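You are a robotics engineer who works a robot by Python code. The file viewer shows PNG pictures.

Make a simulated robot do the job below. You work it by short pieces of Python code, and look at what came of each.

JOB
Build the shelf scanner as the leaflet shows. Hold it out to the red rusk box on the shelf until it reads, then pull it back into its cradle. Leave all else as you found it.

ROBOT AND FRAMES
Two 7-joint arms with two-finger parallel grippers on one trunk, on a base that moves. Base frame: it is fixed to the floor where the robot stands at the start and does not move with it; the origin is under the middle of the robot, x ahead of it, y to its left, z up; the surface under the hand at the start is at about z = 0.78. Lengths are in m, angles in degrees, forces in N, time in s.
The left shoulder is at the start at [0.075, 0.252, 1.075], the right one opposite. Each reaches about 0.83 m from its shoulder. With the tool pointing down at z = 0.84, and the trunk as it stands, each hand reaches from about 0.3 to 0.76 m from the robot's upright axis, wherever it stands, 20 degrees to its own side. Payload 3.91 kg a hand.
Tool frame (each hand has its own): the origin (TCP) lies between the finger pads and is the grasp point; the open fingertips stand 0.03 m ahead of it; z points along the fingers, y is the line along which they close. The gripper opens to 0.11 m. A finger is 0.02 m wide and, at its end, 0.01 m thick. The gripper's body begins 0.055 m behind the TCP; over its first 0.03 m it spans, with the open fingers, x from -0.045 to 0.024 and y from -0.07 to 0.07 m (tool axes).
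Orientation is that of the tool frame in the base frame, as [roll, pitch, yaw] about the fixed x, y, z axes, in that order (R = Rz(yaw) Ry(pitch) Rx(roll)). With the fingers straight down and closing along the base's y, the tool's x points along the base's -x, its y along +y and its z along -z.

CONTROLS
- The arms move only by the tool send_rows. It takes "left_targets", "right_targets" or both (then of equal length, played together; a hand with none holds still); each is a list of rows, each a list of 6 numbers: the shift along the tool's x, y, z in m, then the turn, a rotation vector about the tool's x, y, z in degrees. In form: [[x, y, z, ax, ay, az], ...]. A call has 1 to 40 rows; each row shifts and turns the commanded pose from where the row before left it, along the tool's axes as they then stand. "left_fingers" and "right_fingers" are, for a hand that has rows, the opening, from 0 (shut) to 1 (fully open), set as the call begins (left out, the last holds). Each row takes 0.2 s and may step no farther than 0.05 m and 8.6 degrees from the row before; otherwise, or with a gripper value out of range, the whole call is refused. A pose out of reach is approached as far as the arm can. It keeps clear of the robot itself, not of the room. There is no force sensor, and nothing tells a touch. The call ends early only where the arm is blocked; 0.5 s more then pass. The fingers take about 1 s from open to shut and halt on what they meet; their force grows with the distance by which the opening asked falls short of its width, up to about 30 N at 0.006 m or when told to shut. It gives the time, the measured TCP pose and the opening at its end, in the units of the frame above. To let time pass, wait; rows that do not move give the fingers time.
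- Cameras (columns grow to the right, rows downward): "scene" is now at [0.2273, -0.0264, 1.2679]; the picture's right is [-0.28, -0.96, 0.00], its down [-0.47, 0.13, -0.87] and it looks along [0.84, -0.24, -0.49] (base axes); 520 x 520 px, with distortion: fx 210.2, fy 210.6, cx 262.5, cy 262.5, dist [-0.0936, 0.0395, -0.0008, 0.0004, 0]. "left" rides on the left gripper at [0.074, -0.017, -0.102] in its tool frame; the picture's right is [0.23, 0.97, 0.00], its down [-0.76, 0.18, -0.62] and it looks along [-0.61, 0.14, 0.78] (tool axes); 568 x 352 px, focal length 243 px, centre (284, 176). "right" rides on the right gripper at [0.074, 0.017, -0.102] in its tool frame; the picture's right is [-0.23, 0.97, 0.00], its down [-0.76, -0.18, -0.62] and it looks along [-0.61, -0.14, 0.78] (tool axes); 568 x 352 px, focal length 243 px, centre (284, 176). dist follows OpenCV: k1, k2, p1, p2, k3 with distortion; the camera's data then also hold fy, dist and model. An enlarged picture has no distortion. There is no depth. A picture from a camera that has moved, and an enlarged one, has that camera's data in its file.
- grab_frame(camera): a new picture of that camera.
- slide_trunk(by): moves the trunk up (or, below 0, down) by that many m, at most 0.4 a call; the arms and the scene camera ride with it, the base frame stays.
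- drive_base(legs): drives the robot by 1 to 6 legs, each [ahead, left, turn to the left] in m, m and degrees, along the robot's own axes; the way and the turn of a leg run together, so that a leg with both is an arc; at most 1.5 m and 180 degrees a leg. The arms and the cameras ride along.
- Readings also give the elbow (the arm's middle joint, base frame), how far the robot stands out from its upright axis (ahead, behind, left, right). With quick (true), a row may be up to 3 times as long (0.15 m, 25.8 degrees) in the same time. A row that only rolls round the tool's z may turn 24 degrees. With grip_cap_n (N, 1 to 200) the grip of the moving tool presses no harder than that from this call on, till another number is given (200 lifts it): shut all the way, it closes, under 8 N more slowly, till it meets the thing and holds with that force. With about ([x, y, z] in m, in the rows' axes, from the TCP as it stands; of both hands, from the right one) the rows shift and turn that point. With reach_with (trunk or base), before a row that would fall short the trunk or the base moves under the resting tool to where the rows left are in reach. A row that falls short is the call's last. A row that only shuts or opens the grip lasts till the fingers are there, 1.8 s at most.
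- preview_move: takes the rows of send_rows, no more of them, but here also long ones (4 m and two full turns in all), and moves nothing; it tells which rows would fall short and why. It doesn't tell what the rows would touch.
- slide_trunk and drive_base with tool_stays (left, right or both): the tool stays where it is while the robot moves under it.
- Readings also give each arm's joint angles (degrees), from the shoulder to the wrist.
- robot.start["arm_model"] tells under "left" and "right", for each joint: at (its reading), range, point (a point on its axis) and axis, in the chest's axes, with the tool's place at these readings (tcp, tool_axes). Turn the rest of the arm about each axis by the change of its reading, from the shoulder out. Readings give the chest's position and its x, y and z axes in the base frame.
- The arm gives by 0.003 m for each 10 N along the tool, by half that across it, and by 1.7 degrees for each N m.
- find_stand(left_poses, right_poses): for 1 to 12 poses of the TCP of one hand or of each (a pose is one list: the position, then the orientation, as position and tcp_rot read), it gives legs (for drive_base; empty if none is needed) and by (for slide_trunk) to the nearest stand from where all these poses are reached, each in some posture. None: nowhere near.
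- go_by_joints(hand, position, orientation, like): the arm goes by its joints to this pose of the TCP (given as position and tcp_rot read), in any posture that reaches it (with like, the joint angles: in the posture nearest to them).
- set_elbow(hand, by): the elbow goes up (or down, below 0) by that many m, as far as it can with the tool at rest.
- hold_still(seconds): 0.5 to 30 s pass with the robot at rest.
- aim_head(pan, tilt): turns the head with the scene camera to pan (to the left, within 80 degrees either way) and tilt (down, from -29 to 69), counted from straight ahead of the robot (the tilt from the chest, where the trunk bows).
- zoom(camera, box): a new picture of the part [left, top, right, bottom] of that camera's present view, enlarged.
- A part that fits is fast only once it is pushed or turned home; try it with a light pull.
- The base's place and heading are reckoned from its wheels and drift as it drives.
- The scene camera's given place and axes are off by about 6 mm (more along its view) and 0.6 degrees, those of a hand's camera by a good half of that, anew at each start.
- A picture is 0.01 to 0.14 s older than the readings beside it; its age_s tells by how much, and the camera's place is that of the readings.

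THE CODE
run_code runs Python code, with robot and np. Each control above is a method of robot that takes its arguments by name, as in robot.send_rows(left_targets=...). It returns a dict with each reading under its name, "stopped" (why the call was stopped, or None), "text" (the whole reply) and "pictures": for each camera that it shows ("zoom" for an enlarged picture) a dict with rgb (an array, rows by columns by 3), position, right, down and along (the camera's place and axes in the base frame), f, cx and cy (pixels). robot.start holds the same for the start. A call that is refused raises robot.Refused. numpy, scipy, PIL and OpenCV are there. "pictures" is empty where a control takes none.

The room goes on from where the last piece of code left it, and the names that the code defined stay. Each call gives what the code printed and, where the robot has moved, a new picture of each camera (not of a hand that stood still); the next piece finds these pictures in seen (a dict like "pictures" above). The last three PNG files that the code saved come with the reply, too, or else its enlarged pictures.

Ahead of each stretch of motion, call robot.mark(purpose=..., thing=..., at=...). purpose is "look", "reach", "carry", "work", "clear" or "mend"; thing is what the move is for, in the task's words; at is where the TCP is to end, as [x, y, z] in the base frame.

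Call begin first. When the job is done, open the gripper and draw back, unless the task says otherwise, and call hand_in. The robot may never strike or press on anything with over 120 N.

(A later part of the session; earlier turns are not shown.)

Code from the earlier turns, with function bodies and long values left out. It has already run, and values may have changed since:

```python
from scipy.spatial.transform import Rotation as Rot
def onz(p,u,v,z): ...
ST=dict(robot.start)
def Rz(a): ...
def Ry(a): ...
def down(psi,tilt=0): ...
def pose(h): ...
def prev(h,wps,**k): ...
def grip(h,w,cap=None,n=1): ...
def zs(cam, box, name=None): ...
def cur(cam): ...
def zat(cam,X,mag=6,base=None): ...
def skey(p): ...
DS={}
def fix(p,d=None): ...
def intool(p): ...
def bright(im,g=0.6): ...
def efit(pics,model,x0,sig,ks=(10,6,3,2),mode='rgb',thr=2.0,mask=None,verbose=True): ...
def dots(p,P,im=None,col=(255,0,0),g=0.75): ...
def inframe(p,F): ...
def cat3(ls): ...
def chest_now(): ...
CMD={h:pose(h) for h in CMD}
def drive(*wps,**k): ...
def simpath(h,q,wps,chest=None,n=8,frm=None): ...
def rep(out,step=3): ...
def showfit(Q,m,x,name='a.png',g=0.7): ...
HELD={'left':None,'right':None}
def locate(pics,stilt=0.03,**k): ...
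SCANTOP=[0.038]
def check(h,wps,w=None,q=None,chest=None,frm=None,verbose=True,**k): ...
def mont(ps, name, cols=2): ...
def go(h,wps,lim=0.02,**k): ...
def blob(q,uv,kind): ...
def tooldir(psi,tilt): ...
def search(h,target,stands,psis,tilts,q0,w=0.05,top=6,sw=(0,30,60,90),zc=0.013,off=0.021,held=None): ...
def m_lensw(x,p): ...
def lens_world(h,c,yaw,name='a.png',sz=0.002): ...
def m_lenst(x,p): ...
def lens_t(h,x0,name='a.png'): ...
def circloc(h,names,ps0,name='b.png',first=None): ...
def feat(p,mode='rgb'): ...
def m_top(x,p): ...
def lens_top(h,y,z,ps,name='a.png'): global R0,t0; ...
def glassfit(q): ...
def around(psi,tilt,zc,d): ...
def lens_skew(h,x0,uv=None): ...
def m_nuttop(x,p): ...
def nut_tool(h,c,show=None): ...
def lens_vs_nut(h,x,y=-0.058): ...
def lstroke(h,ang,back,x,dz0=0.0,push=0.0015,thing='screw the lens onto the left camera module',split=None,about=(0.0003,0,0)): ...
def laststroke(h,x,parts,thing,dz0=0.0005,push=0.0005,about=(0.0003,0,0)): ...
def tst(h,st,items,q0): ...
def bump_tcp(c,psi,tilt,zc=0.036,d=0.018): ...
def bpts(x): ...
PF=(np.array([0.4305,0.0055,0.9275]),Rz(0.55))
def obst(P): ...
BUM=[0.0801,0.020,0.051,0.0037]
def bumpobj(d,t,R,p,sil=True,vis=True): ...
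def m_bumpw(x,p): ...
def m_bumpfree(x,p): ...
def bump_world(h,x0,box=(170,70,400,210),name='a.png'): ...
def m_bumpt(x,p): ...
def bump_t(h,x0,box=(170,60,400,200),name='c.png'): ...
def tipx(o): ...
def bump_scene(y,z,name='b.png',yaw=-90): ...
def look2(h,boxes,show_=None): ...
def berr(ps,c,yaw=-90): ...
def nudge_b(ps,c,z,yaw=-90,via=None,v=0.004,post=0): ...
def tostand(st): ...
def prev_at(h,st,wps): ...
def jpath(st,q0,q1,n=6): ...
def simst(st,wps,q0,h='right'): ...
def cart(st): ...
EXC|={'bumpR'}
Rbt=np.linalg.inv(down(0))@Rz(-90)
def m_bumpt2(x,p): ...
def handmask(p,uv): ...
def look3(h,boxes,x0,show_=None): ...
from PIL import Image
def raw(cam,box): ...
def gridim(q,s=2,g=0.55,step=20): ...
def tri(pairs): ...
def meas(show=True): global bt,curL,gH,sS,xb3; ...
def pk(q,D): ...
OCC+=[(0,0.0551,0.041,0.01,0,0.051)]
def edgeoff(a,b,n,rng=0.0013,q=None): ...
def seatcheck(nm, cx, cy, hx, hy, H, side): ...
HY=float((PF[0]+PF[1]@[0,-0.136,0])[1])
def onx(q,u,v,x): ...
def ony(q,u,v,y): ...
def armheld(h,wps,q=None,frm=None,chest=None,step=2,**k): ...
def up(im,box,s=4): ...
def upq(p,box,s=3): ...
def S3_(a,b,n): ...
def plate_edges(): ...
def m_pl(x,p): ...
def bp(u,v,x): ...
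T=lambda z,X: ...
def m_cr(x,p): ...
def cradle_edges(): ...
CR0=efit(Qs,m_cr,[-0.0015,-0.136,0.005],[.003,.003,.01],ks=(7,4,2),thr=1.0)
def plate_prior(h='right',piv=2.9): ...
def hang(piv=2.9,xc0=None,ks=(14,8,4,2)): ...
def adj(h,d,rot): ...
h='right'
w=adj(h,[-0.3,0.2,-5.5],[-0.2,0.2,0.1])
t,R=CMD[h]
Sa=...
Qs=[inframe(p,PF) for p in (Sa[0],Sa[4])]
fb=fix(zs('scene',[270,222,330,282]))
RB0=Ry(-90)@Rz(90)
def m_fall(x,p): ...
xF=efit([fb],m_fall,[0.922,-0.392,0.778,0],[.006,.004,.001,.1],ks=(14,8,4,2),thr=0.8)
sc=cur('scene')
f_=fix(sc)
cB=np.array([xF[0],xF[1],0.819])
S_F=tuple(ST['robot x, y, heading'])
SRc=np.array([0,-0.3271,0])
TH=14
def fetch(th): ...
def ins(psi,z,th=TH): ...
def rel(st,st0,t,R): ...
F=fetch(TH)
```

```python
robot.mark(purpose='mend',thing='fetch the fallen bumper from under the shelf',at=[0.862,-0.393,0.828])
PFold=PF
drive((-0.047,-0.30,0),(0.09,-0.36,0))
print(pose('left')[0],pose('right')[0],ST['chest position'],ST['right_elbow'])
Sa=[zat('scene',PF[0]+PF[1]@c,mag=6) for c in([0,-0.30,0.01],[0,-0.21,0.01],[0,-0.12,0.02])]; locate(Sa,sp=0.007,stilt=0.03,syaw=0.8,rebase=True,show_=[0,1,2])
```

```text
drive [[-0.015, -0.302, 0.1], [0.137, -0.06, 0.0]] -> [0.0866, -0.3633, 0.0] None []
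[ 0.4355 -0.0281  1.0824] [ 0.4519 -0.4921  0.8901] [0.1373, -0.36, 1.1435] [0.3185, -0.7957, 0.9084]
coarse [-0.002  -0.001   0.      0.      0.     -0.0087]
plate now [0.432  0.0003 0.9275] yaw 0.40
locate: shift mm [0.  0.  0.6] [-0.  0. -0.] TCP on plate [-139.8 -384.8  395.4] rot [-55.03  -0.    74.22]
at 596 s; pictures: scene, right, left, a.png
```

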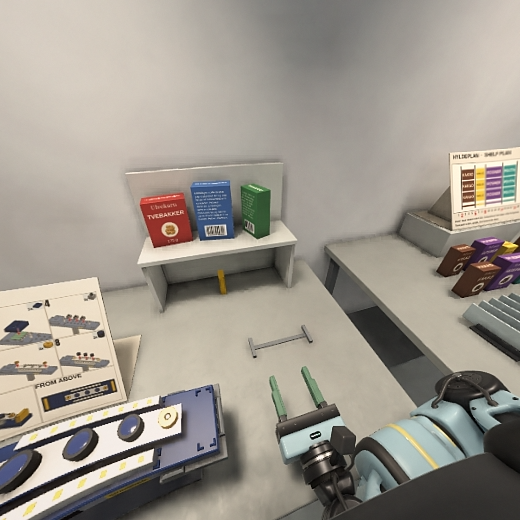

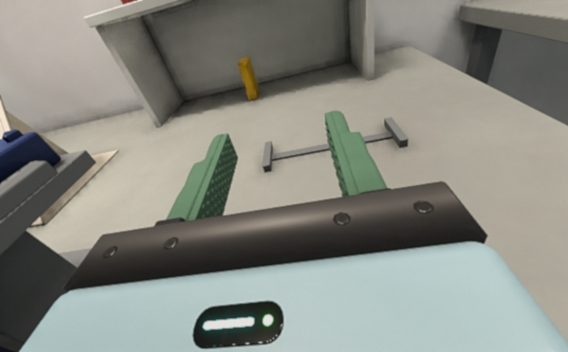

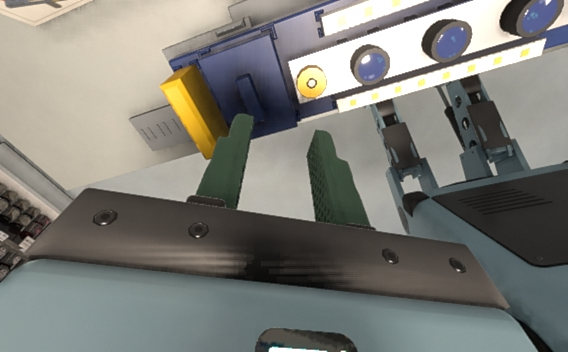

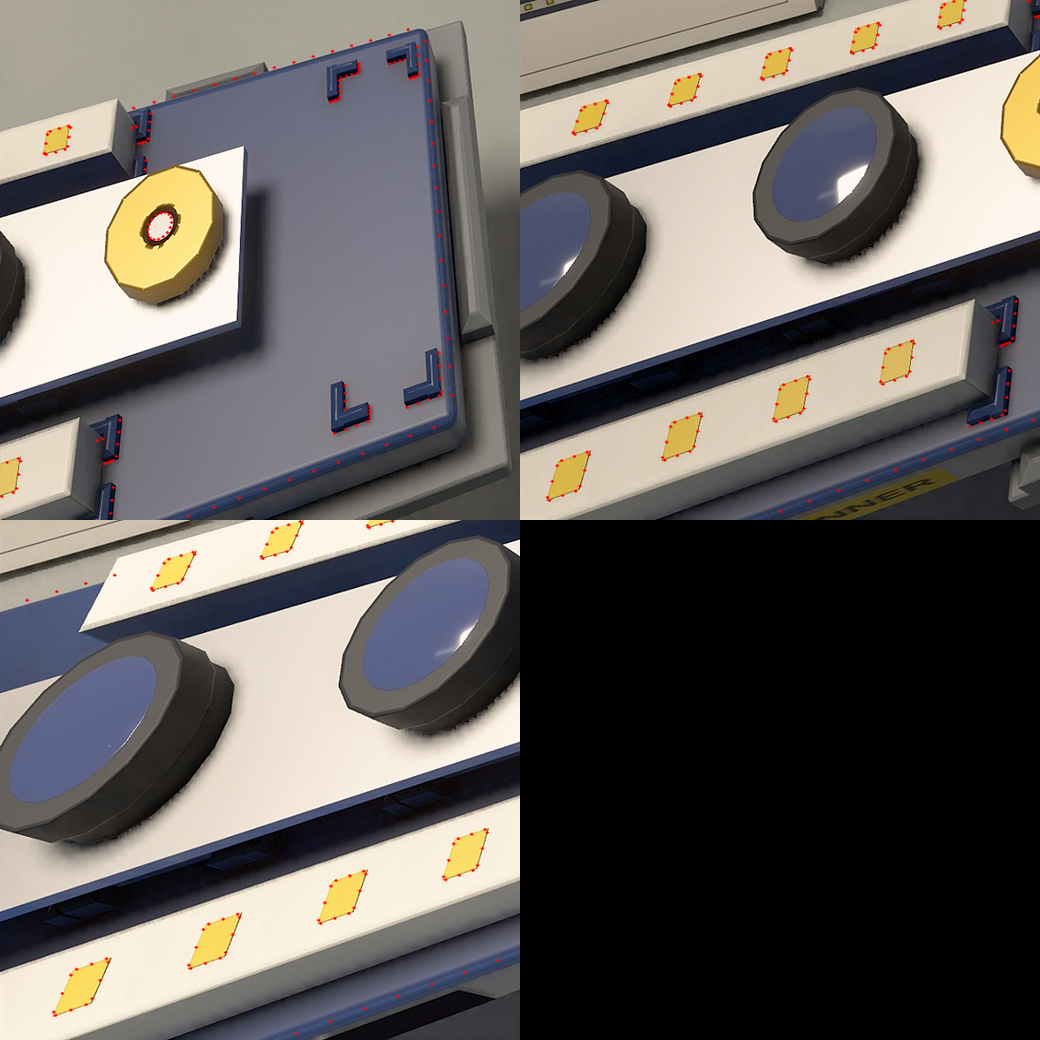

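```python
h='right'
c0=PF[0]+PF[1]@(PFold[1].T@(cB-PFold[0])); print(c0)
qs=fix(zat('scene',c0-[0.025,0,0],mag=8)); qr=fix(zat('right',c0-[0.025,0,0],mag=5))
xs=efit([qs],m_fall,[c0[0],c0[1],0.778,0],[.006,.004,.0005,.1],ks=(14,8,4,2),thr=0.8)
xr=efit([qr],m_fall,xs,[.006,.004,.0005,.1],ks=(14,8,4,2),thr=0.8)
mont([dots(q,m_fall(x,q)[0][m_fall(x,q)[2]],g=0.6) for q,x in((qs,xs),(qr,xr))],'a.png')
cB=np.array([xs[0],xs[1],0.819]); F=fetch(TH)
wp=[(np.array([0.62,-0.45,0.885]),down(180,80)),F[0]]
prev(h,wp+[F[1]],frm=CMD[h],v=0.045,blend=0.06); b=check(h,wp+[F[1]],w=0.05,blend=0.06)
rep(simpath(h,np.array(ST['right_joint angles']),wp+[F[1]],chest=chest_now()),2)
```

```text
[ 0.9182 -0.3987  0.819 ]
efit n 129 med px 0.27 x [ 0.9169 -0.3976  0.7782 -0.0043]
efit n 129 med px 0.35 x [ 0.9313 -0.3922  0.7751 -0.0001]
11 rows: every row is in reach
right ik err 0.000 end q [ 88  -1 -84  42 -22 -42 -79] | arm-scanner 0.016, hand-table 0.017, arm-table 0.023, hand-scanner 0.031, hand-shelf 0.043
[ 0.508 -0.478  0.888] e0.000 clr 0.558 [ 70  36 -98 132 -49 -98 -90] elb [ 0.344 -0.785  0.921]
[ 0.563 -0.464  0.887] e0.000 clr 0.507 [ 74  34 -93 125 -38 -92 -89] elb [ 0.366 -0.772  0.932]
[ 0.618 -0.45   0.883] e0.000 clr 0.459 [ 78  30 -89 117 -29 -86 -89] elb [ 0.387 -0.755  0.942]
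[ 0.671 -0.434  0.874] e0.000 clr 0.417 [ 80  26 -87 105 -25 -79 -88] elb [ 0.405 -0.73   0.948]
[ 0.724 -0.418  0.863] e0.000 clr 0.380 [ 83  20 -86  92 -21 -71 -87] elb [ 0.421 -0.7    0.954]
[ 0.777 -0.402  0.851] e0.000 clr 0.350 [ 85  13 -85  76 -19 -62 -86] elb [ 0.436 -0.662  0.962]
[ 0.832 -0.398  0.836] e0.000 clr 0.338 [ 87   5 -84  56 -20 -50 -83] elb [ 0.445 -0.615  0.971]
[ 0.859 -0.398  0.828] e0.000 clr 0.337 [ 88  -1 -84  42 -22 -42 -79] elb [ 0.447 -0.581  0.978]
at 596 s; pictures: scene, a.png
```

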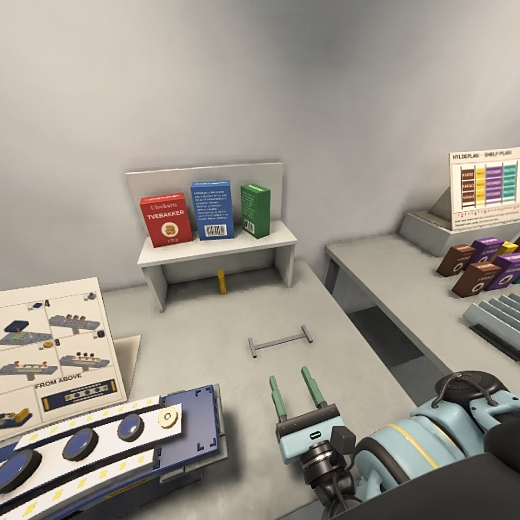

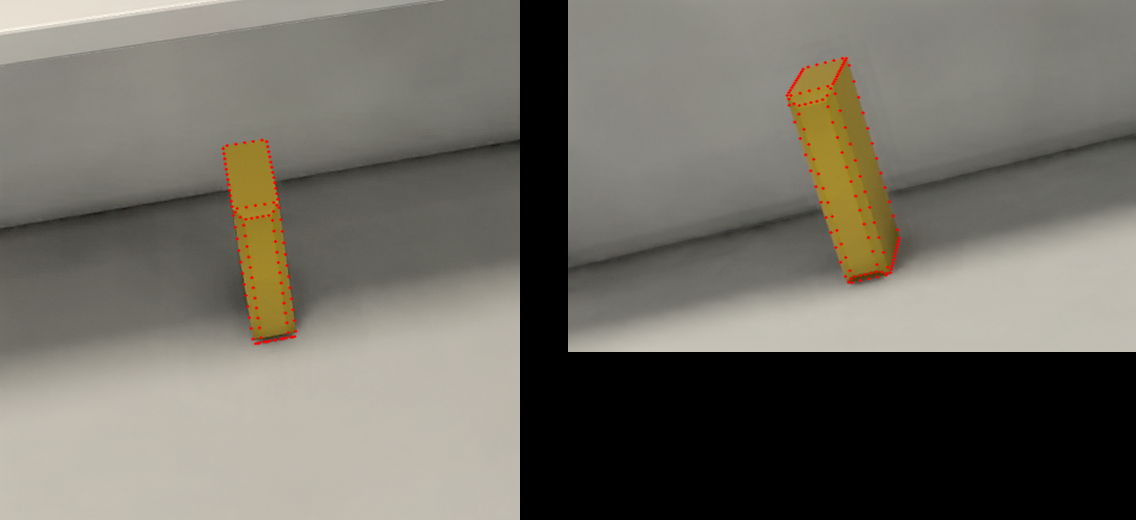

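```python
h='right'
wp=[(np.array([0.69,-0.45,0.878]),down(186,79)),F[0]]
b=check(h,wp+[F[1]],w=0.05,blend=0.06)
robot.mark(purpose='reach',thing='the fallen bumper',at=[float(v) for v in F[1][0]])
go(h,wp,v=0.045,blend=0.06,f=0.05)
qr=intool(zat('right',cB-[0.025,0,0],mag=2.2))
t,R=pose(h); xt0=np.r_[R.T@(cB-t),Rot.from_matrix(R.T@RB0@Rbt.T).as_rotvec()]; print(xt0, Rbt)
def m_bt(x,p): return bumpobj(BUM,x[:3],Rot.from_rotvec(x[3:6]).as_matrix()@Rbt,p,sil=False,vis=False)
mont([dots(qr,m_bt(xt0,qr)[0][m_bt(xt0,qr)[2]],g=0.6)],'a.png'); print(ST['right_joint angles'],ST['right_elbow'],ST['chest position'])
```

```text
right ik err 0.000 end q [ 89   0 -87  42 -21 -42 -78] | hand-table 0.017, arm-table 0.023, arm-scanner 0.042, hand-shelf 0.043, hand-scanner 0.049
go right 10 rows -> [ 0.7863 -0.3983  0.8483] err mm [ 0.2 -0.1 -0.8] deg [-0.17 -0.    0.12] w 0.0498
[ 0.0032  0.0006  0.1338 -0.0104  0.2443  0.0043] [[-0. -1.  0.]
 [-1.  0.  0.]
 [ 0.  0. -1.]]
[84.4, 11.3, -82.8, 72.2, -19.9, -59.5, -87.6] [0.4358, -0.6475, 0.9606] [0.1371, -0.3599, 1.1431]
at 599 s; pictures: scene, right, a.png
```

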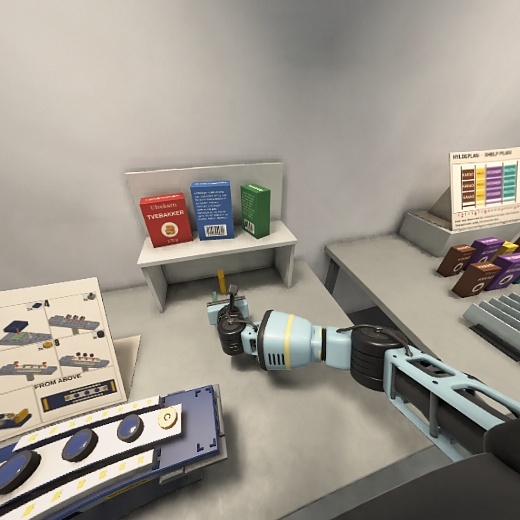

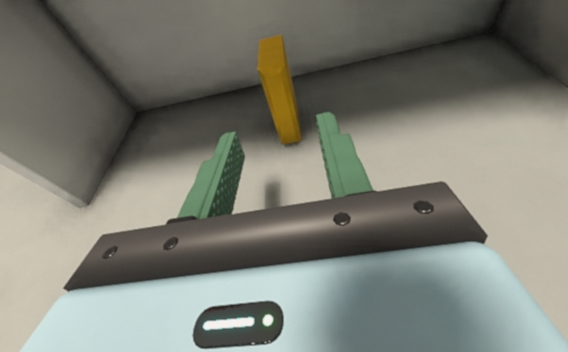

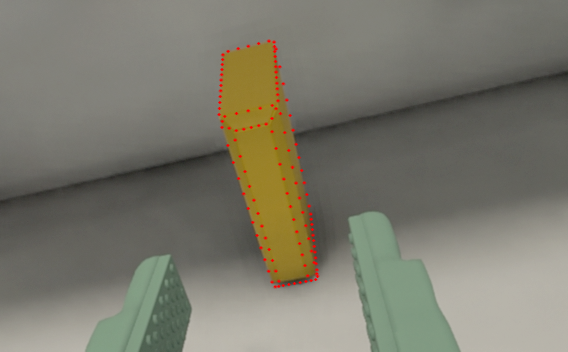

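```python
h='right'
xt=efit([qr],m_bt,xt0,[.003,.003,.003,.01,.01,.02],ks=(10,6,3,2),thr=0.8)
t,R=pose(h); cw=t+R@xt[:3]; print(cw,cB)
g=F[1][0]+np.array([(cw-cB)[0]*0.5,(cw-cB)[1],0])+(CMD[h][0]-t)*0.7
go(h,[(g,F[1][1])],v=0.025)
grip(h,0.0,cap=200)
qr=intool(zs('right',[190,15,400,210])); t,R=pose(h); xt0=np.r_[R.T@(cw-t),xt[3:]]
def m_bth(x,p):
    M=m_bt(x,p); return M[0],M[1],M[2]&(M[0][:,0]>0.012)
xt=efit([qr],m_bth,xt0,[.003,.001,.003,.005,.02,.005],ks=(14,8,4,2),thr=0.8); showfit([qr],m_bth,xt,'a.png',g=0.6)
```

```text
efit n 129 med px 0.36 x [ 0.0025  0.0002  0.1337 -0.0043  0.2241  0.0126]
[ 0.9167 -0.3971  0.8184] [ 0.9169 -0.3976  0.819 ]
go right 5 rows -> [ 0.8593 -0.3955  0.8282] err mm [ 0.6  1.6 -0.4] deg [-0.17 -0.1   0.02] w 0.0498
grip right 0.0191 [0.8593, -0.3953, 0.8283] None
efit n 60 med px 0.36 x [ 0.0052 -0.0011  0.0599  0.0213  0.2319  0.0109]
at 601 s; pictures: scene, right, a.png
```

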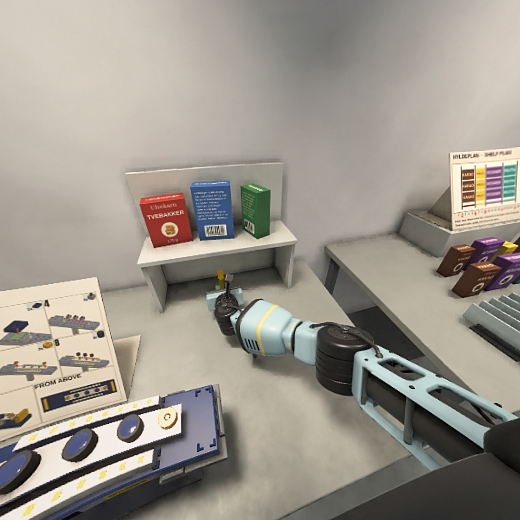

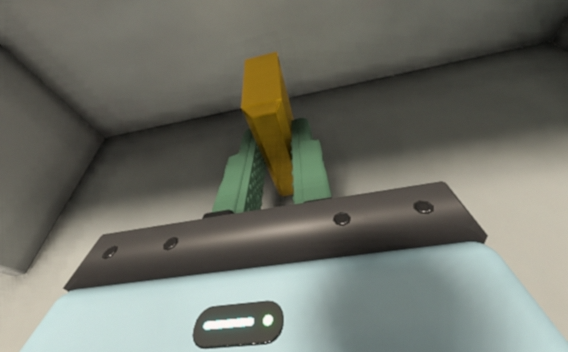

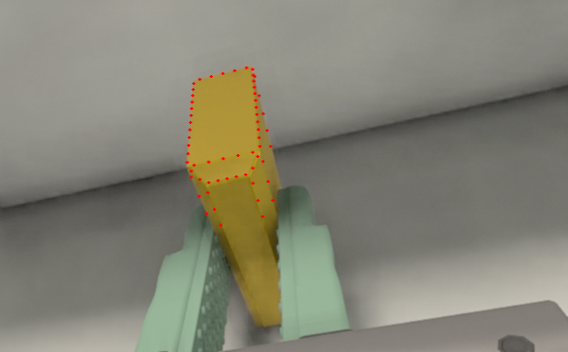

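```python
h='right'
Rb_=Rot.from_rotvec(xt[3:]).as_matrix()@Rbt; HELD[h]=([(0,0,0.01,0.041,0,0.051)],xt[:3].copy(),Rb_)
def ins2(z,dx=0,dy=0):
    bs,to,Ro=HELD[h]; best=None
    for yaw in(90,-90):
        R=PF[1]@Rz(yaw)@Ro.T; a=Rot.from_matrix(R@down(180,-14).T).magnitude()
        if best is None or a<best[0]: best=(a,R,yaw)
    R=best[1]; return (PF[0]+PF[1]@(SRc+[dx,dy,z])-R@to,R),best[2]
(tI,RI),yawI=ins2(0.022); print(tI,RI[:,2],yawI)
t,R=CMD[h]
wp=[(t+[-0.004,0,0.018],R),(np.array([0.75,-0.405,0.878]),down(182,72)),(np.array([0.62,-0.40,0.99]),down(180,35)),(np.array([0.49,-0.345,1.045]),down(180,-5)),(tI+[0,0,0.02],RI),(tI,RI)]
sv=SCANTOP[0]; SCANTOP[0]=0.0
prev(h,wp,frm=CMD[h],v=0.04,w=7,blend=0.04); b=check(h,wp,blend=0.04); SCANTOP[0]=sv
rep(simpath(h,np.array(ST['right_joint angles']),wp,chest=chest_now()),3)
```

```text
[ 0.4431 -0.3266  1.009 ] [-0.2295 -0.024  -0.973 ] 90
18 rows: every row is in reach
right ik err 0.000 end q [ 105    4  -68  103   97 -112  -80] | hand-table 0.018, hand-scanner 0.022, arm-scanner 0.035, arm-table 0.044, hand-shelf 0.044
[ 0.789 -0.402  0.866] e0.000 clr 0.338 [ 86  13 -81  76 -14 -60 -93] elb [ 0.439 -0.661  0.967]
[ 0.715 -0.404  0.908] e0.000 clr 0.343 [  88   19  -77   98    3  -78 -103] elb [ 0.438 -0.697  0.981]
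[ 0.65  -0.401  0.964] e0.000 clr 0.354 [  93   18  -68  109   28  -99 -109] elb [ 0.454 -0.69   1.01 ]
[ 0.579 -0.383  1.007] e0.000 clr 0.367 [ 100   13  -63  108   56 -114 -101] elb [ 0.474 -0.66   1.052]
[ 0.505 -0.351  1.038] e0.000 clr 0.366 [ 110    8  -66  102   88 -114  -88] elb [ 0.486 -0.633  1.104]
[ 0.443 -0.327  1.009] e0.000 clr 0.343 [ 106    4  -68  103   97 -112  -80] elb [ 0.483 -0.608  1.078]
[ 0.443 -0.327  1.009] e0.000 clr 0.343 [ 106    4  -68  103   97 -112  -80] elb [ 0.483 -0.608  1.078]
at 601 s; pictures: scene
```

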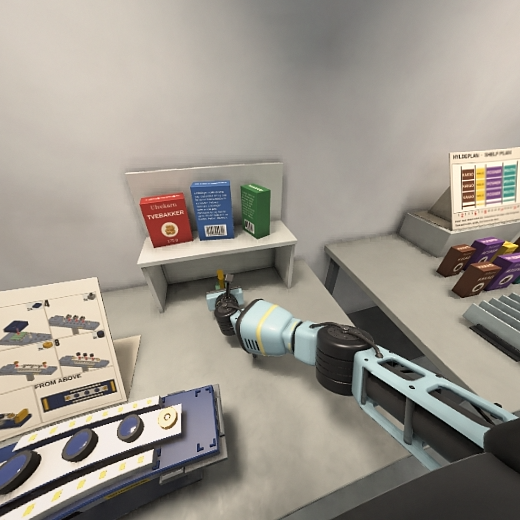

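```python
h='right'
HELD[h]=([(0,0,0.01,0.041,0,0.051)],np.array([xt[0],0,xt[2]]),Ry(np.degrees(xt[4]))@Rbt)
(tI,RI),yawI=ins2(0.016)
wp=wp[:4]+[(tI+[0,0,0.025],RI),(tI,RI)]
robot.mark(purpose='carry',thing='the bumper to the right end of the scanner',at=[float(v) for v in ins2(0)[0][0]])
go(h,wp,v=0.04,w=7,blend=0.04)
print(ST['right_joint angles'],ST['right_elbow'])
sS=zat('scene',PF[0]+PF[1]@[0,-0.32,0.02],mag=5.5); mont([bright(sS['rgb'],0.6)],'a.png')
mont([bright(zs('right',[200,0,380,112])['rgb'],0.6)],'b.png')
```

```text
go right 18 rows -> [ 0.4433 -0.3257  1.0032] err mm [0.2 1.  0.2] deg [ 0.   -0.09 -0.1 ] w 0.0191
[115.9, 7.8, -80.0, 103.6, 104.8, -98.3, -82.7] [0.4825, -0.629, 1.1364]
at 605 s; pictures: scene, right, a.png, b.png
```

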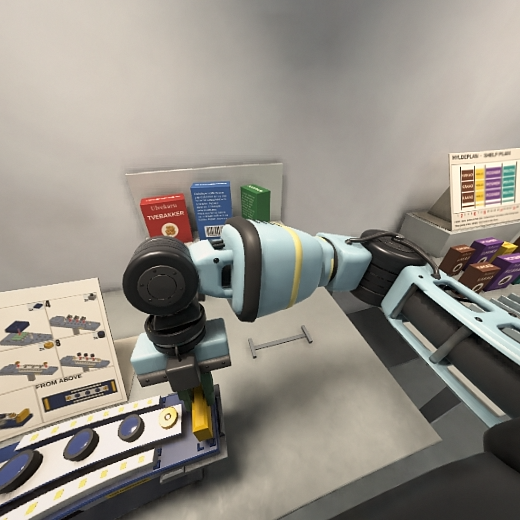

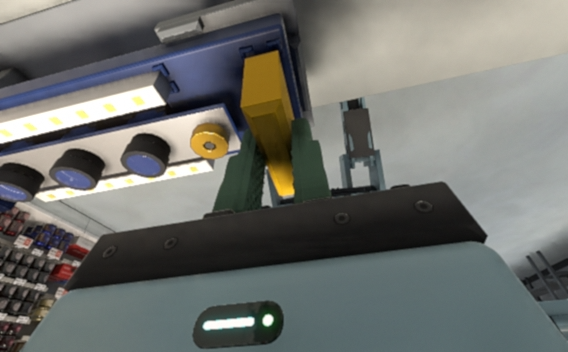

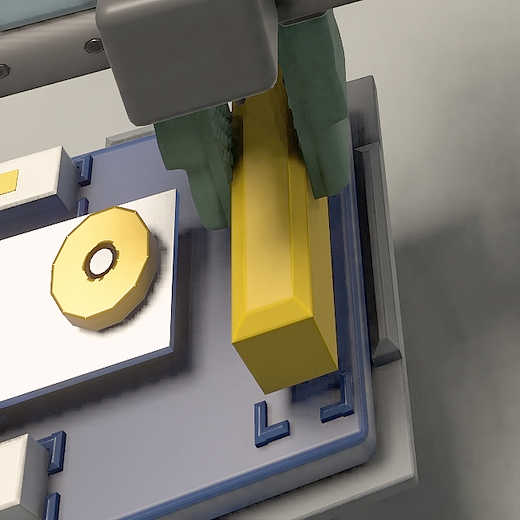

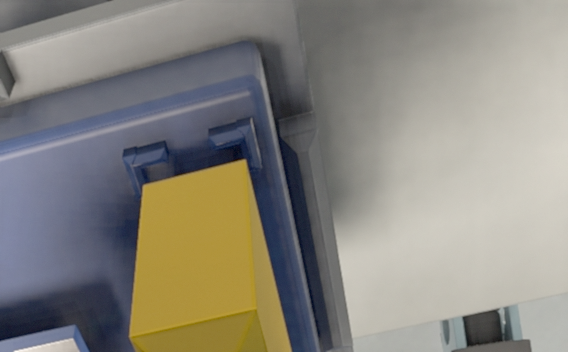

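```python
YS=-0.3270
def guide_edges(s):
    L=[]
    for sy in(1,-1):
        Y=YS*1000
        L+=[S3_([s*44.4,Y+sy*10.5,0],[s*44.4,Y+sy*13.3,0],4),S3_([s*44.15,Y+sy*4.7,0],[s*44.15,Y+sy*10,0],8),
            S3_([s*43.9,Y+sy*4.5,3.0],[s*41.6,Y+sy*4.5,3.0],4),S3_([s*35,Y+sy*13.45,3.0],[s*43.5,Y+sy*13.45,3.0],10),S3_([s*43,Y+sy*6,5.4],[s*43,Y+sy*11,5.4],6)]
    return cat3(L)
RBX=([130,10,300,115],[40,60,240,184],[0,110,180,221])
xbp=None
def measR(z0,first=False):
    global xbp
    Sa=[zat('scene',PF[0]+PF[1]@c,mag=6) for c in([0,-0.30,0.01],[0,-0.21,0.01],[0,-0.12,0.02])]; locate(Sa,sp=0.003,stilt=0.03,syaw=0.5,verbose=False)
    P=[zs('right',b) for b in RBX]; DS.pop(skey(P[0]),None); locate(P,sp=0.003,syaw=0.5,stilt=0.3,verbose=False,ks=(20,12,7,4,2)); ps=locate(P,sp=0.003,syaw=0.5,stilt=0.3,ks=(8,4,2))
    V=[inframe(zat('scene',PF[0]+PF[1]@[-0.025,YS,0.02],mag=8),PF),inframe(zs('right',[205,25,345,112]),PF)]
    for q,s in zip(V,(-1,1)):
        G=guide_edges(s); d=efit([q],lambda x,p:(G[0]+[x[0],x[1],0],G[1],G[2]),[0,0],[.001,.001],ks=(6,4,2),thr=0.8,verbose=False); print('  guide shift',(d*1000).round(2)); q['position']=q['position']-[d[0],d[1],0]; q['s']=s
    def m(x,p):
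        M=bumpobj(BUM,x[:3],Rot.from_rotvec(x[3:]).as_matrix()@Rz(90),p,sil=False,vis=False); k=(p['s']*M[0][:,0]>0.012)&(M[0][:,2]>0.006 if x[2]<0.004 else True); return M[0],M[1],M[2]&k
    x0=np.array([0,YS,z0,0,0,0]) if xbp is None else np.r_[xbp[:2],z0,xbp[3:]]
    xbp=efit(V,m,x0,[.003,.003,.003,.005,.02,.01],ks=(20,12,7,4,2),thr=0.8)
    mont([dots(q,np.vstack([m(xbp,q)[0][m(xbp,q)[2]],guide_edges(q['s'])[0]]),g=0.55) for q in V],'a.png')
    mont([bright(zs('right',[225,35,305,85])['rgb'],0.5),bright(zat('scene',PF[0]+PF[1]@[-0.04,YS,0.008],mag=18)['rgb'],0.5)],'b.png')
    e=(xbp[:3]-[0,YS,0])*1000; a=np.degrees(xbp[3:]); print('bumper off seat mm',e.round(2),'turned',a.round(2)); return e,a
eB,aB=measR(0.016)
```

```text
locate: shift mm [ 0.4 -1.9 -4.1] [0.14 0.14 0.02] TCP on plate [   9.4 -327.5   72.3] rot [ -0.15 -13.36 179.93]
  guide shift [0.82 0.02]
  guide shift [-0.56  0.99]
efit n 106 med px 0.57 x [ 0.003  -0.3287  0.0154  0.0053 -0.0039 -0.003 ]
bumper off seat mm [ 2.99 -1.66 15.44] turned [ 0.31 -0.23 -0.17]
at 605 s; pictures: a.png, b.png
```

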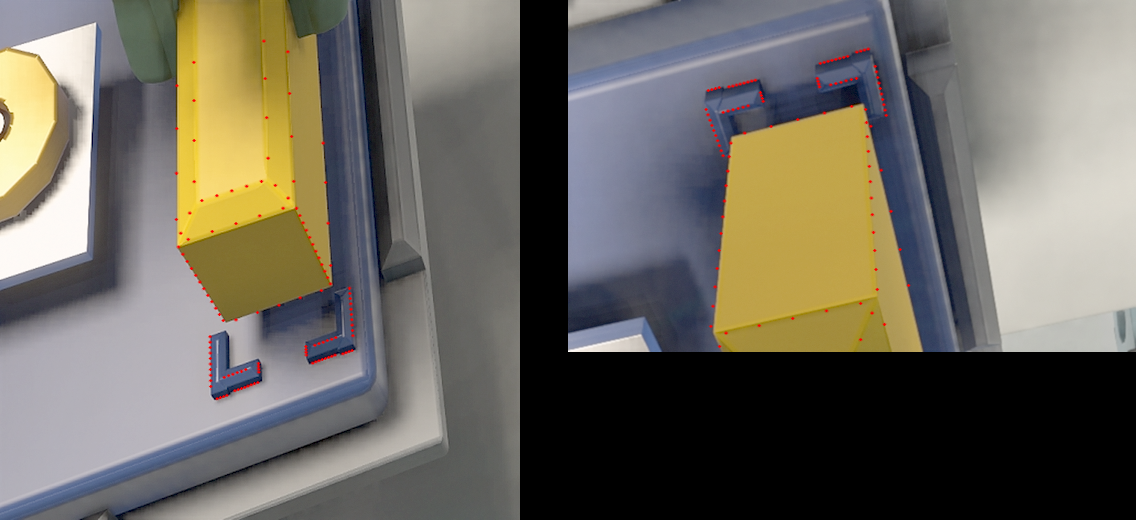

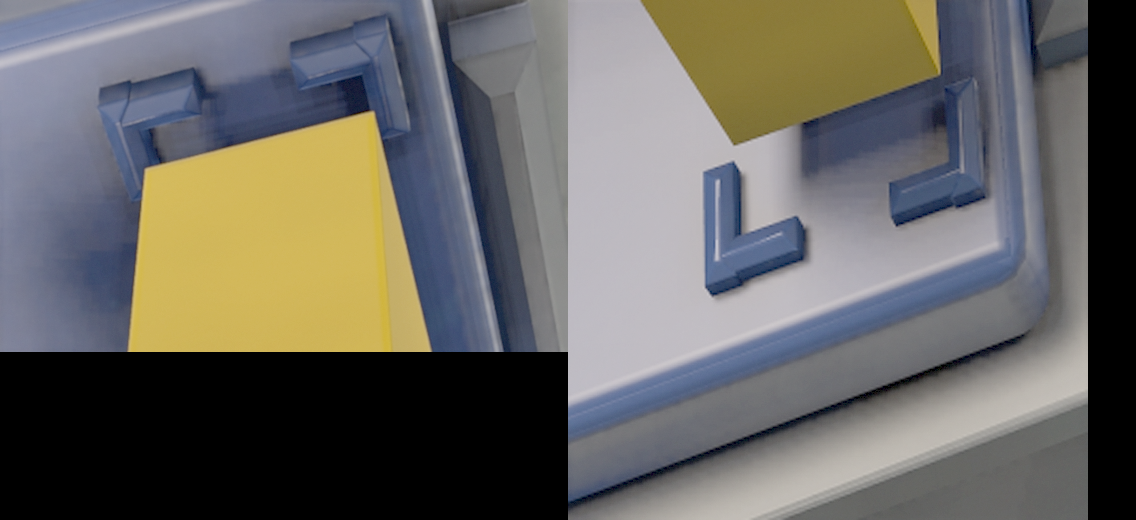

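```python
h='right'
def adjb(d,rot=(0,0,0)):
    t,R=CMD[h]; c=t+R@HELD[h][1]; D=PF[1]@Rot.from_rotvec(rot,degrees=True).as_matrix()@PF[1].T
    return c+PF[1]@(np.array(d)/1000)+D@(t-c),D@R
go(h,[adjb([-eB[0],-eB[1],-4],-aB*0.8),adjb([-eB[0],-eB[1],7.0-eB[2]],-aB*0.8)],v=0.004,blend=0.001)
xbp[:2]=[0,YS]; xbp[3:]=0
eB,aB=measR(0.007)
```

```text
go right 4 rows -> [ 0.4407 -0.323   0.9941] err mm [ 0.5  1.8 -0.5] deg [-0.24 -0.07  0.18] w 0.0191
locate: shift mm [ 1.3 -2.  -3.3] [0.05 0.07 0.46] TCP on plate [   7.9 -325.9   63.4] rot [   0.47  -13.41 -179.31]
  guide shift [0.76 0.04]
  guide shift [0.51 0.78]
efit n 105 med px 0.53 x [-0.     -0.3271  0.0058 -0.0034 -0.0002  0.0072]
bumper off seat mm [-0.02 -0.11  5.82] turned [-0.2  -0.01  0.41]
at 607 s; pictures: scene, right, a.png, b.png
```

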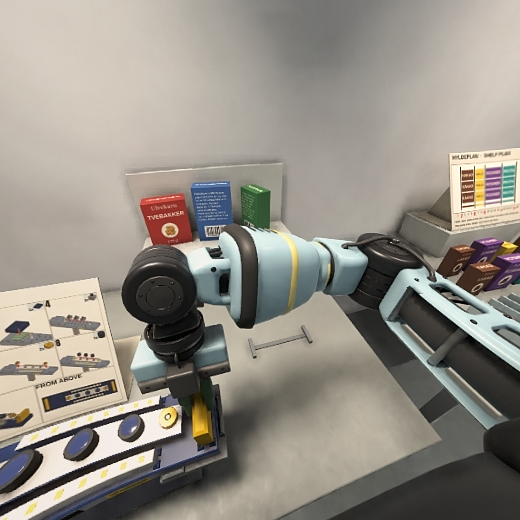

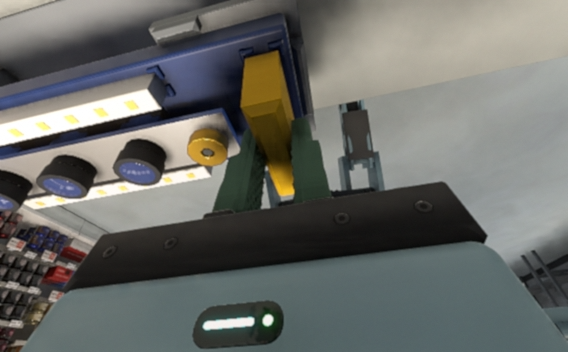

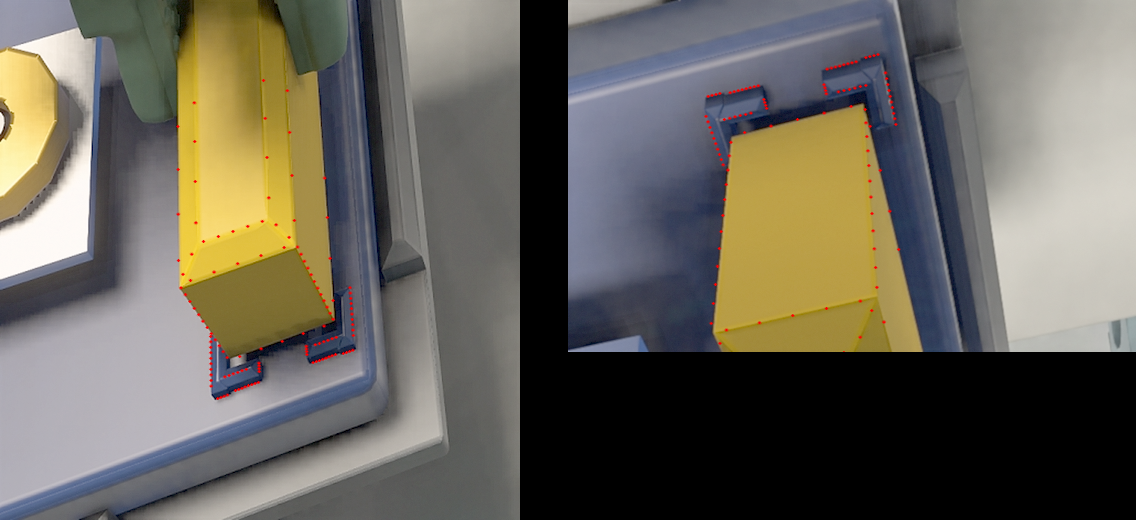

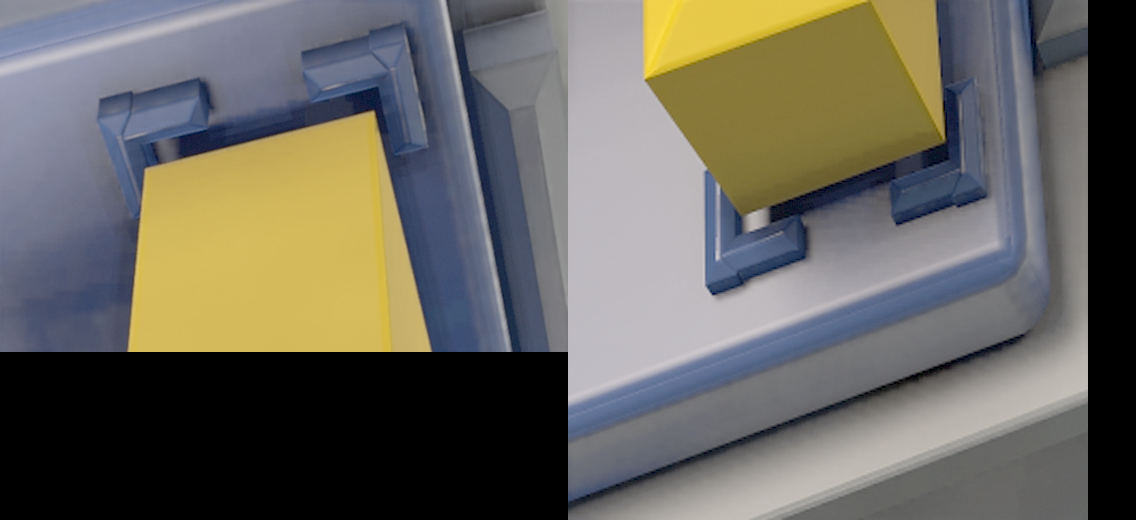

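```python
h='right'
robot.mark(purpose='work',thing='press the right bumper home',at=[float(v) for v in CMD[h][0]-[0,0,0.006]])
rot=[0.1,0,-0.35]; wLight=adjb([-0.2,0.05,-5.8-2.6],rot); wFull=adjb([-1.1,0.05,-5.8-10.5],rot)
go(h,[adjb([0,0.05,-4],rot),wLight,wFull],v=0.003,blend=0.0005,post=2)
xbp[:2]=[0,YS]; xbp[3:]=0
eB,aB=measR(0.0)
```

```text
go right 9 rows -> [ 0.4407 -0.3247  0.9892] err mm [ 1.6  0.2 10.9] deg [-0.05  0.13  0.16] w 0.0191
locate: shift mm [ 3.6 -0.9 -3. ] [0.35 3.14 0.33] TCP on plate [   9.8 -326.    58. ] rot [  -0.27  -16.7  -179.73]
  guide shift [0.81 0.01]
  guide shift [-0.2   0.91]
efit n 79 med px 0.33 x [-0.0003 -0.327  -0.0023 -0.0054  0.0219 -0.0025]
bumper off seat mm [-0.31  0.04 -2.26] turned [-0.31  1.25 -0.14]
at 608 s; pictures: scene, right, a.png, b.png
```

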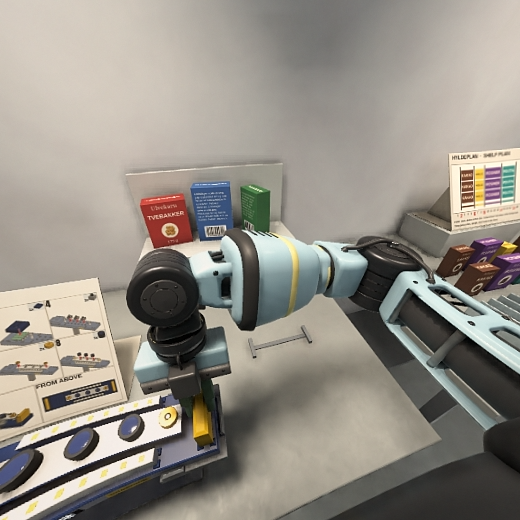

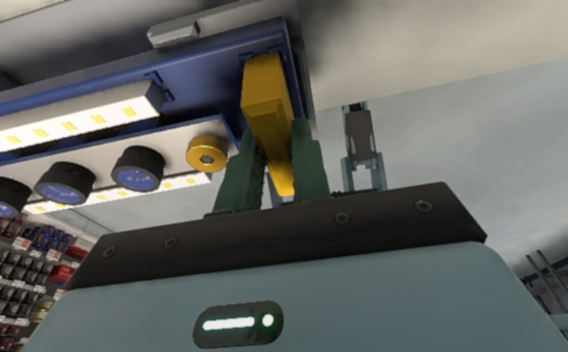

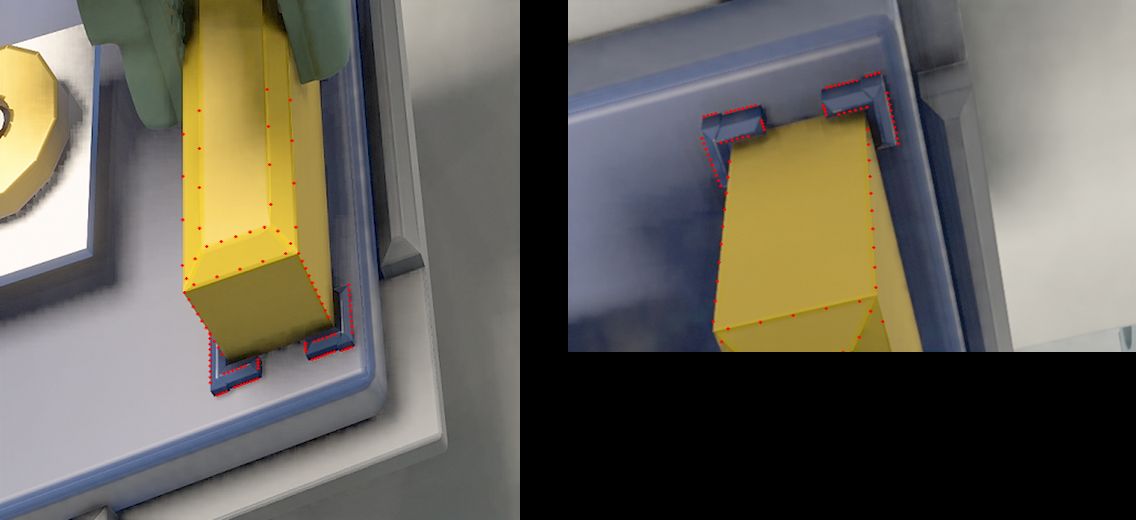

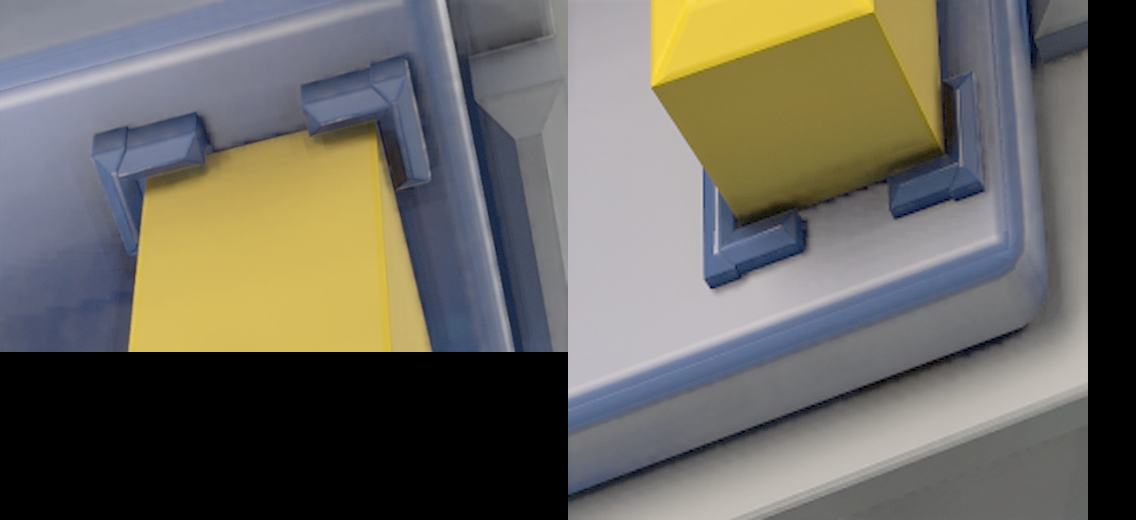

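```python
h='right'
robot.mark(purpose='clear',thing='right bumper',at=[0.452,-0.492,0.89])
go(h,[wLight],v=0.006)
grip(h,0.034,cap=200); HELD[h]=None; OCC+=[(0,-0.3271,0.04,0.01,0,0.051)]
mont([bright(zs('right',[225,35,305,85])['rgb'],0.5),bright(zat('scene',PF[0]+PF[1]@[-0.04,YS,0.008],mag=18)['rgb'],0.5)],'b.png')
t,R=CMD[h]
wp=[(t+[0.004,0,0.06],R),(np.array([0.50,-0.43,1.04]),down(180,20)),(np.array([0.485,-0.49,0.94]),down(180,68)),(np.array([0.452,-0.493,0.89]),down(180.5,90))]
prev(h,wp,frm=CMD[h],v=0.045,blend=0.04); b=check(h,wp,w=0.034,blend=0.04); print(b['hand','scanner'])
rep(simpath(h,np.array(ST['right_joint angles']),wp,chest=chest_now()),3)
```

```text
go right 3 rows -> [ 0.4407 -0.3246  0.9892] err mm [0.7 0.3 3. ] deg [-0.05  0.13  0.16] w 0.0191
grip right 0.0338 [0.441, -0.3247, 0.987] None
16 rows: right hand would fall short: row 10, 11, 12, 13, 14, 15, 16 (row 10: joint 4 at its end (1 is at the shoulder); short by 0.014 m and 5.0 degrees; another posture of the arm reaches the last pose; with reach_with the robot looks for a place from which the rows are in reach)
right ik err 0.111 end q [ 139  -22 -146  141   44 -114    1] | hand-scanner 0.000, arm-scanner 0.044, hand-table 0.064
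(np.float64(0.0), array([ 0.4416, -0.3249,  1.0102]))
[ 0.459 -0.354  1.044] e0.000 clr 0.389 [ 121   12  -77  108  103 -101  -82] elb [ 0.483 -0.655  1.168]
[ 0.494 -0.424  1.033] e0.000 clr 0.453 [123  25 -82 126  82 -99 -81] elb [ 0.463 -0.73   1.177]
[ 0.493 -0.459  0.992] e0.000 clr 0.499 [ 120   30  -94  143   50 -102  -70] elb [ 0.455 -0.753  1.153]
[ 0.483 -0.485  0.943] e0.034 clr 0.527 [ 121   18 -127  143   13 -114  -49] elb [ 0.476 -0.695  1.141]
[ 0.452 -0.493  0.89 ] e0.111 clr 0.468 [ 139  -22 -146  141   44 -114    1] elb [ 0.443 -0.473  1.228]
[ 0.452 -0.493  0.89 ] e0.111 clr 0.468 [ 139  -22 -146  141   44 -114    1] elb [ 0.443 -0.473  1.228]
at 610 s; pictures: scene, right, b.png
```

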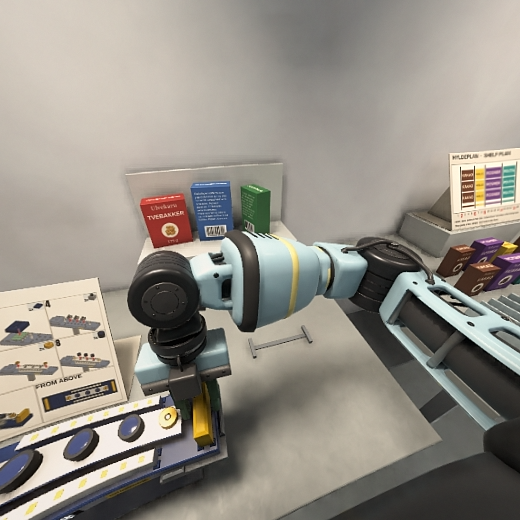

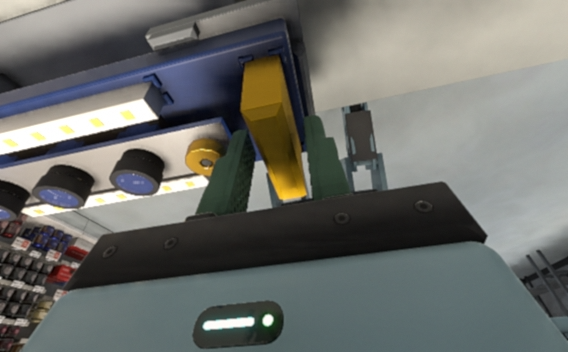

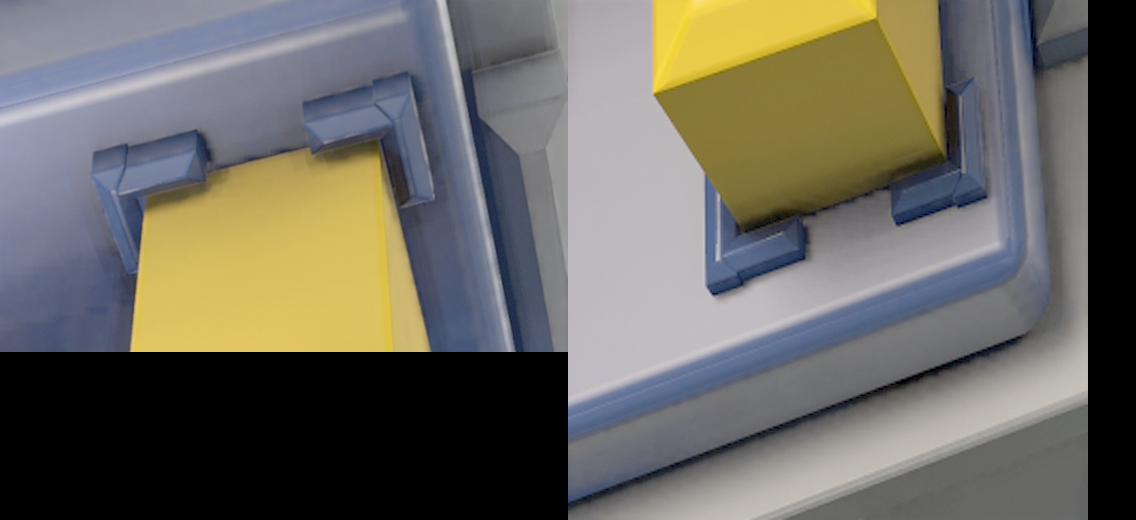

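```python
h='right'; t,R=CMD[h]
for X in (0.55,0.58):
    wp=[(t+[0.006,0,0.055],R),(np.array([X-0.02,-0.41,1.03]),down(180,20)),(np.array([X,-0.47,0.925]),down(180,68)),(np.array([X-0.04,-0.485,0.89]),down(180,87)),(np.array([0.452,-0.493,0.89]),down(180.5,90))]
    prev(h,wp,frm=CMD[h],v=0.045,blend=0.04); b=check(h,wp,w=0.034,blend=0.04)
    rep(simpath(h,np.array(ST['right_joint angles']),wp,chest=chest_now()),3)
```

```text
17 rows: every row is in reach
right ik err 0.000 end q [  79   34 -119  136  -56 -114  -83] | hand-scanner 0.000, arm-scanner 0.052, arm-table 0.052, hand-table 0.064
[ 0.47  -0.349  1.038] e0.000 clr 0.377 [ 121   11  -78  106  101 -101  -84] elb [ 0.483 -0.651  1.165]
[ 0.523 -0.405  1.024] e0.000 clr 0.418 [123  22 -83 119  80 -97 -85] elb [ 0.469 -0.712  1.172]
[ 0.539 -0.437  0.983] e0.000 clr 0.450 [120  28 -96 132  49 -96 -76] elb [ 0.461 -0.741  1.152]
[ 0.546 -0.465  0.934] e0.000 clr 0.490 [ 114   28 -115  137   10 -102  -66] elb [ 0.457 -0.747  1.11 ]
[ 0.508 -0.484  0.894] e0.000 clr 0.561 [  95   29 -124  133  -36 -114  -71] elb [ 0.426 -0.754  1.008]
[ 0.452 -0.493  0.89 ] e0.000 clr 0.611 [  79   34 -119  136  -56 -114  -83] elb [ 0.372 -0.777  0.947]
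17 rows: every row is in reach
right ik err 0.000 end q [  79   34 -119  136  -56 -114  -83] | hand-scanner 0.000, arm-scanner 0.052, arm-table 0.052, hand-table 0.064
[ 0.478 -0.349  1.038] e0.000 clr 0.372 [ 121   11  -78  105  101 -101  -85] elb [ 0.483 -0.651  1.165]
[ 0.547 -0.402  1.027] e0.000 clr 0.400 [122  21 -83 113  81 -97 -90] elb [ 0.471 -0.708  1.171]
[ 0.568 -0.435  0.986] e0.000 clr 0.428 [120  28 -94 127  50 -93 -81] elb [ 0.46  -0.743  1.15 ]
[ 0.576 -0.464  0.935] e0.000 clr 0.468 [ 113   30 -111  132   11  -96  -70] elb [ 0.452 -0.757  1.106]
[ 0.538 -0.484  0.894] e0.000 clr 0.539 [ 103   26 -129  129  -27 -112  -62] elb [ 0.449 -0.739  1.047]
[ 0.452 -0.493  0.89 ] e0.000 clr 0.611 [  79   34 -119  136  -56 -114  -83] elb [ 0.373 -0.777  0.947]
[ 0.452 -0.493  0.89 ] e0.000 clr 0.611 [  79   34 -119  136  -56 -114  -83] elb [ 0.373 -0.777  0.947]
at 610 s; pictures: scene
```

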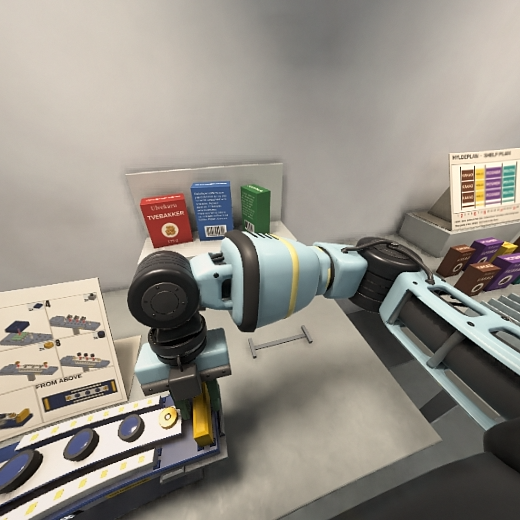

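```python
h='right'; t,R=CMD[h]; X=0.56
wp=[(t+[0.006,0,0.065],R),(np.array([X-0.02,-0.41,1.035]),down(180,20)),(np.array([X,-0.47,0.925]),down(180,68)),(np.array([X-0.04,-0.485,0.89]),down(180,87)),(np.array([0.452,-0.493,0.891]),down(180.5,90))]
go(h,wp,v=0.045,blend=0.04)
print(ST['right_joint angles'],ST['right_elbow'])
robot.mark(purpose='reach',thing="the scanner's handle",at=[0.421,-0.134,0.895])
drive((-0.049,-0.305,0),(-0.036,-0.004,0))
print(pose('right')[0],pose('left')[0],ST['chest position'])
Sa=[zat('scene',PF[0]+PF[1]@c,mag=7) for c in([-0.03,-0.29,0.01],[0,-0.12,0.02],[0,-0.03,0.01],[0,-0.20,0.01],[-0.02,0.04,0.01])]
locate(Sa,sp=0.005,stilt=0.03,syaw=0.8,rebase=True); locate(Sa,sp=0.003,stilt=0.03,syaw=0.8,rebase=True,show_=[0,1,3,4])
```

```text
go right 17 rows -> [ 0.4538 -0.4929  0.8941] err mm [1.8 0.1 3.1] deg [ 0.04 -0.09  0.2 ] w 0.0338
[81.5, 33.3, -120.6, 137.4, -54.4, -115.2, -83.0] [0.3816, -0.7757, 0.9496]
drive [[-0.136, 0.058, 0.0], [0.013, 0.301, 0.0]] -> [-0.0324, -0.0011, -1.2] None []
[ 0.331  -0.1394  0.8943] [0.3194 0.325  1.0828] [0.0171, -0.0014, 1.1444]
coarse [ 0.001 -0.002  0.     0.     0.     0.   ]
plate now [ 0.4345 -0.0018  0.9275] yaw 0.29
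locate: shift mm [0. 0. 1.] [-0.  0. -0.] TCP on plate [-260.2  -26.   395.5] rot [-55.09   0.02  73.5 ]
plate now [ 0.4345 -0.0018  0.9275] yaw 0.29
locate: shift mm [0. 0. 1.] [-0.01  0.   -0.  ] TCP on plate [-260.2  -26.   395.5] rot [-55.08   0.02  73.5 ]
at 618 s; pictures: scene, right, left, a.png
```

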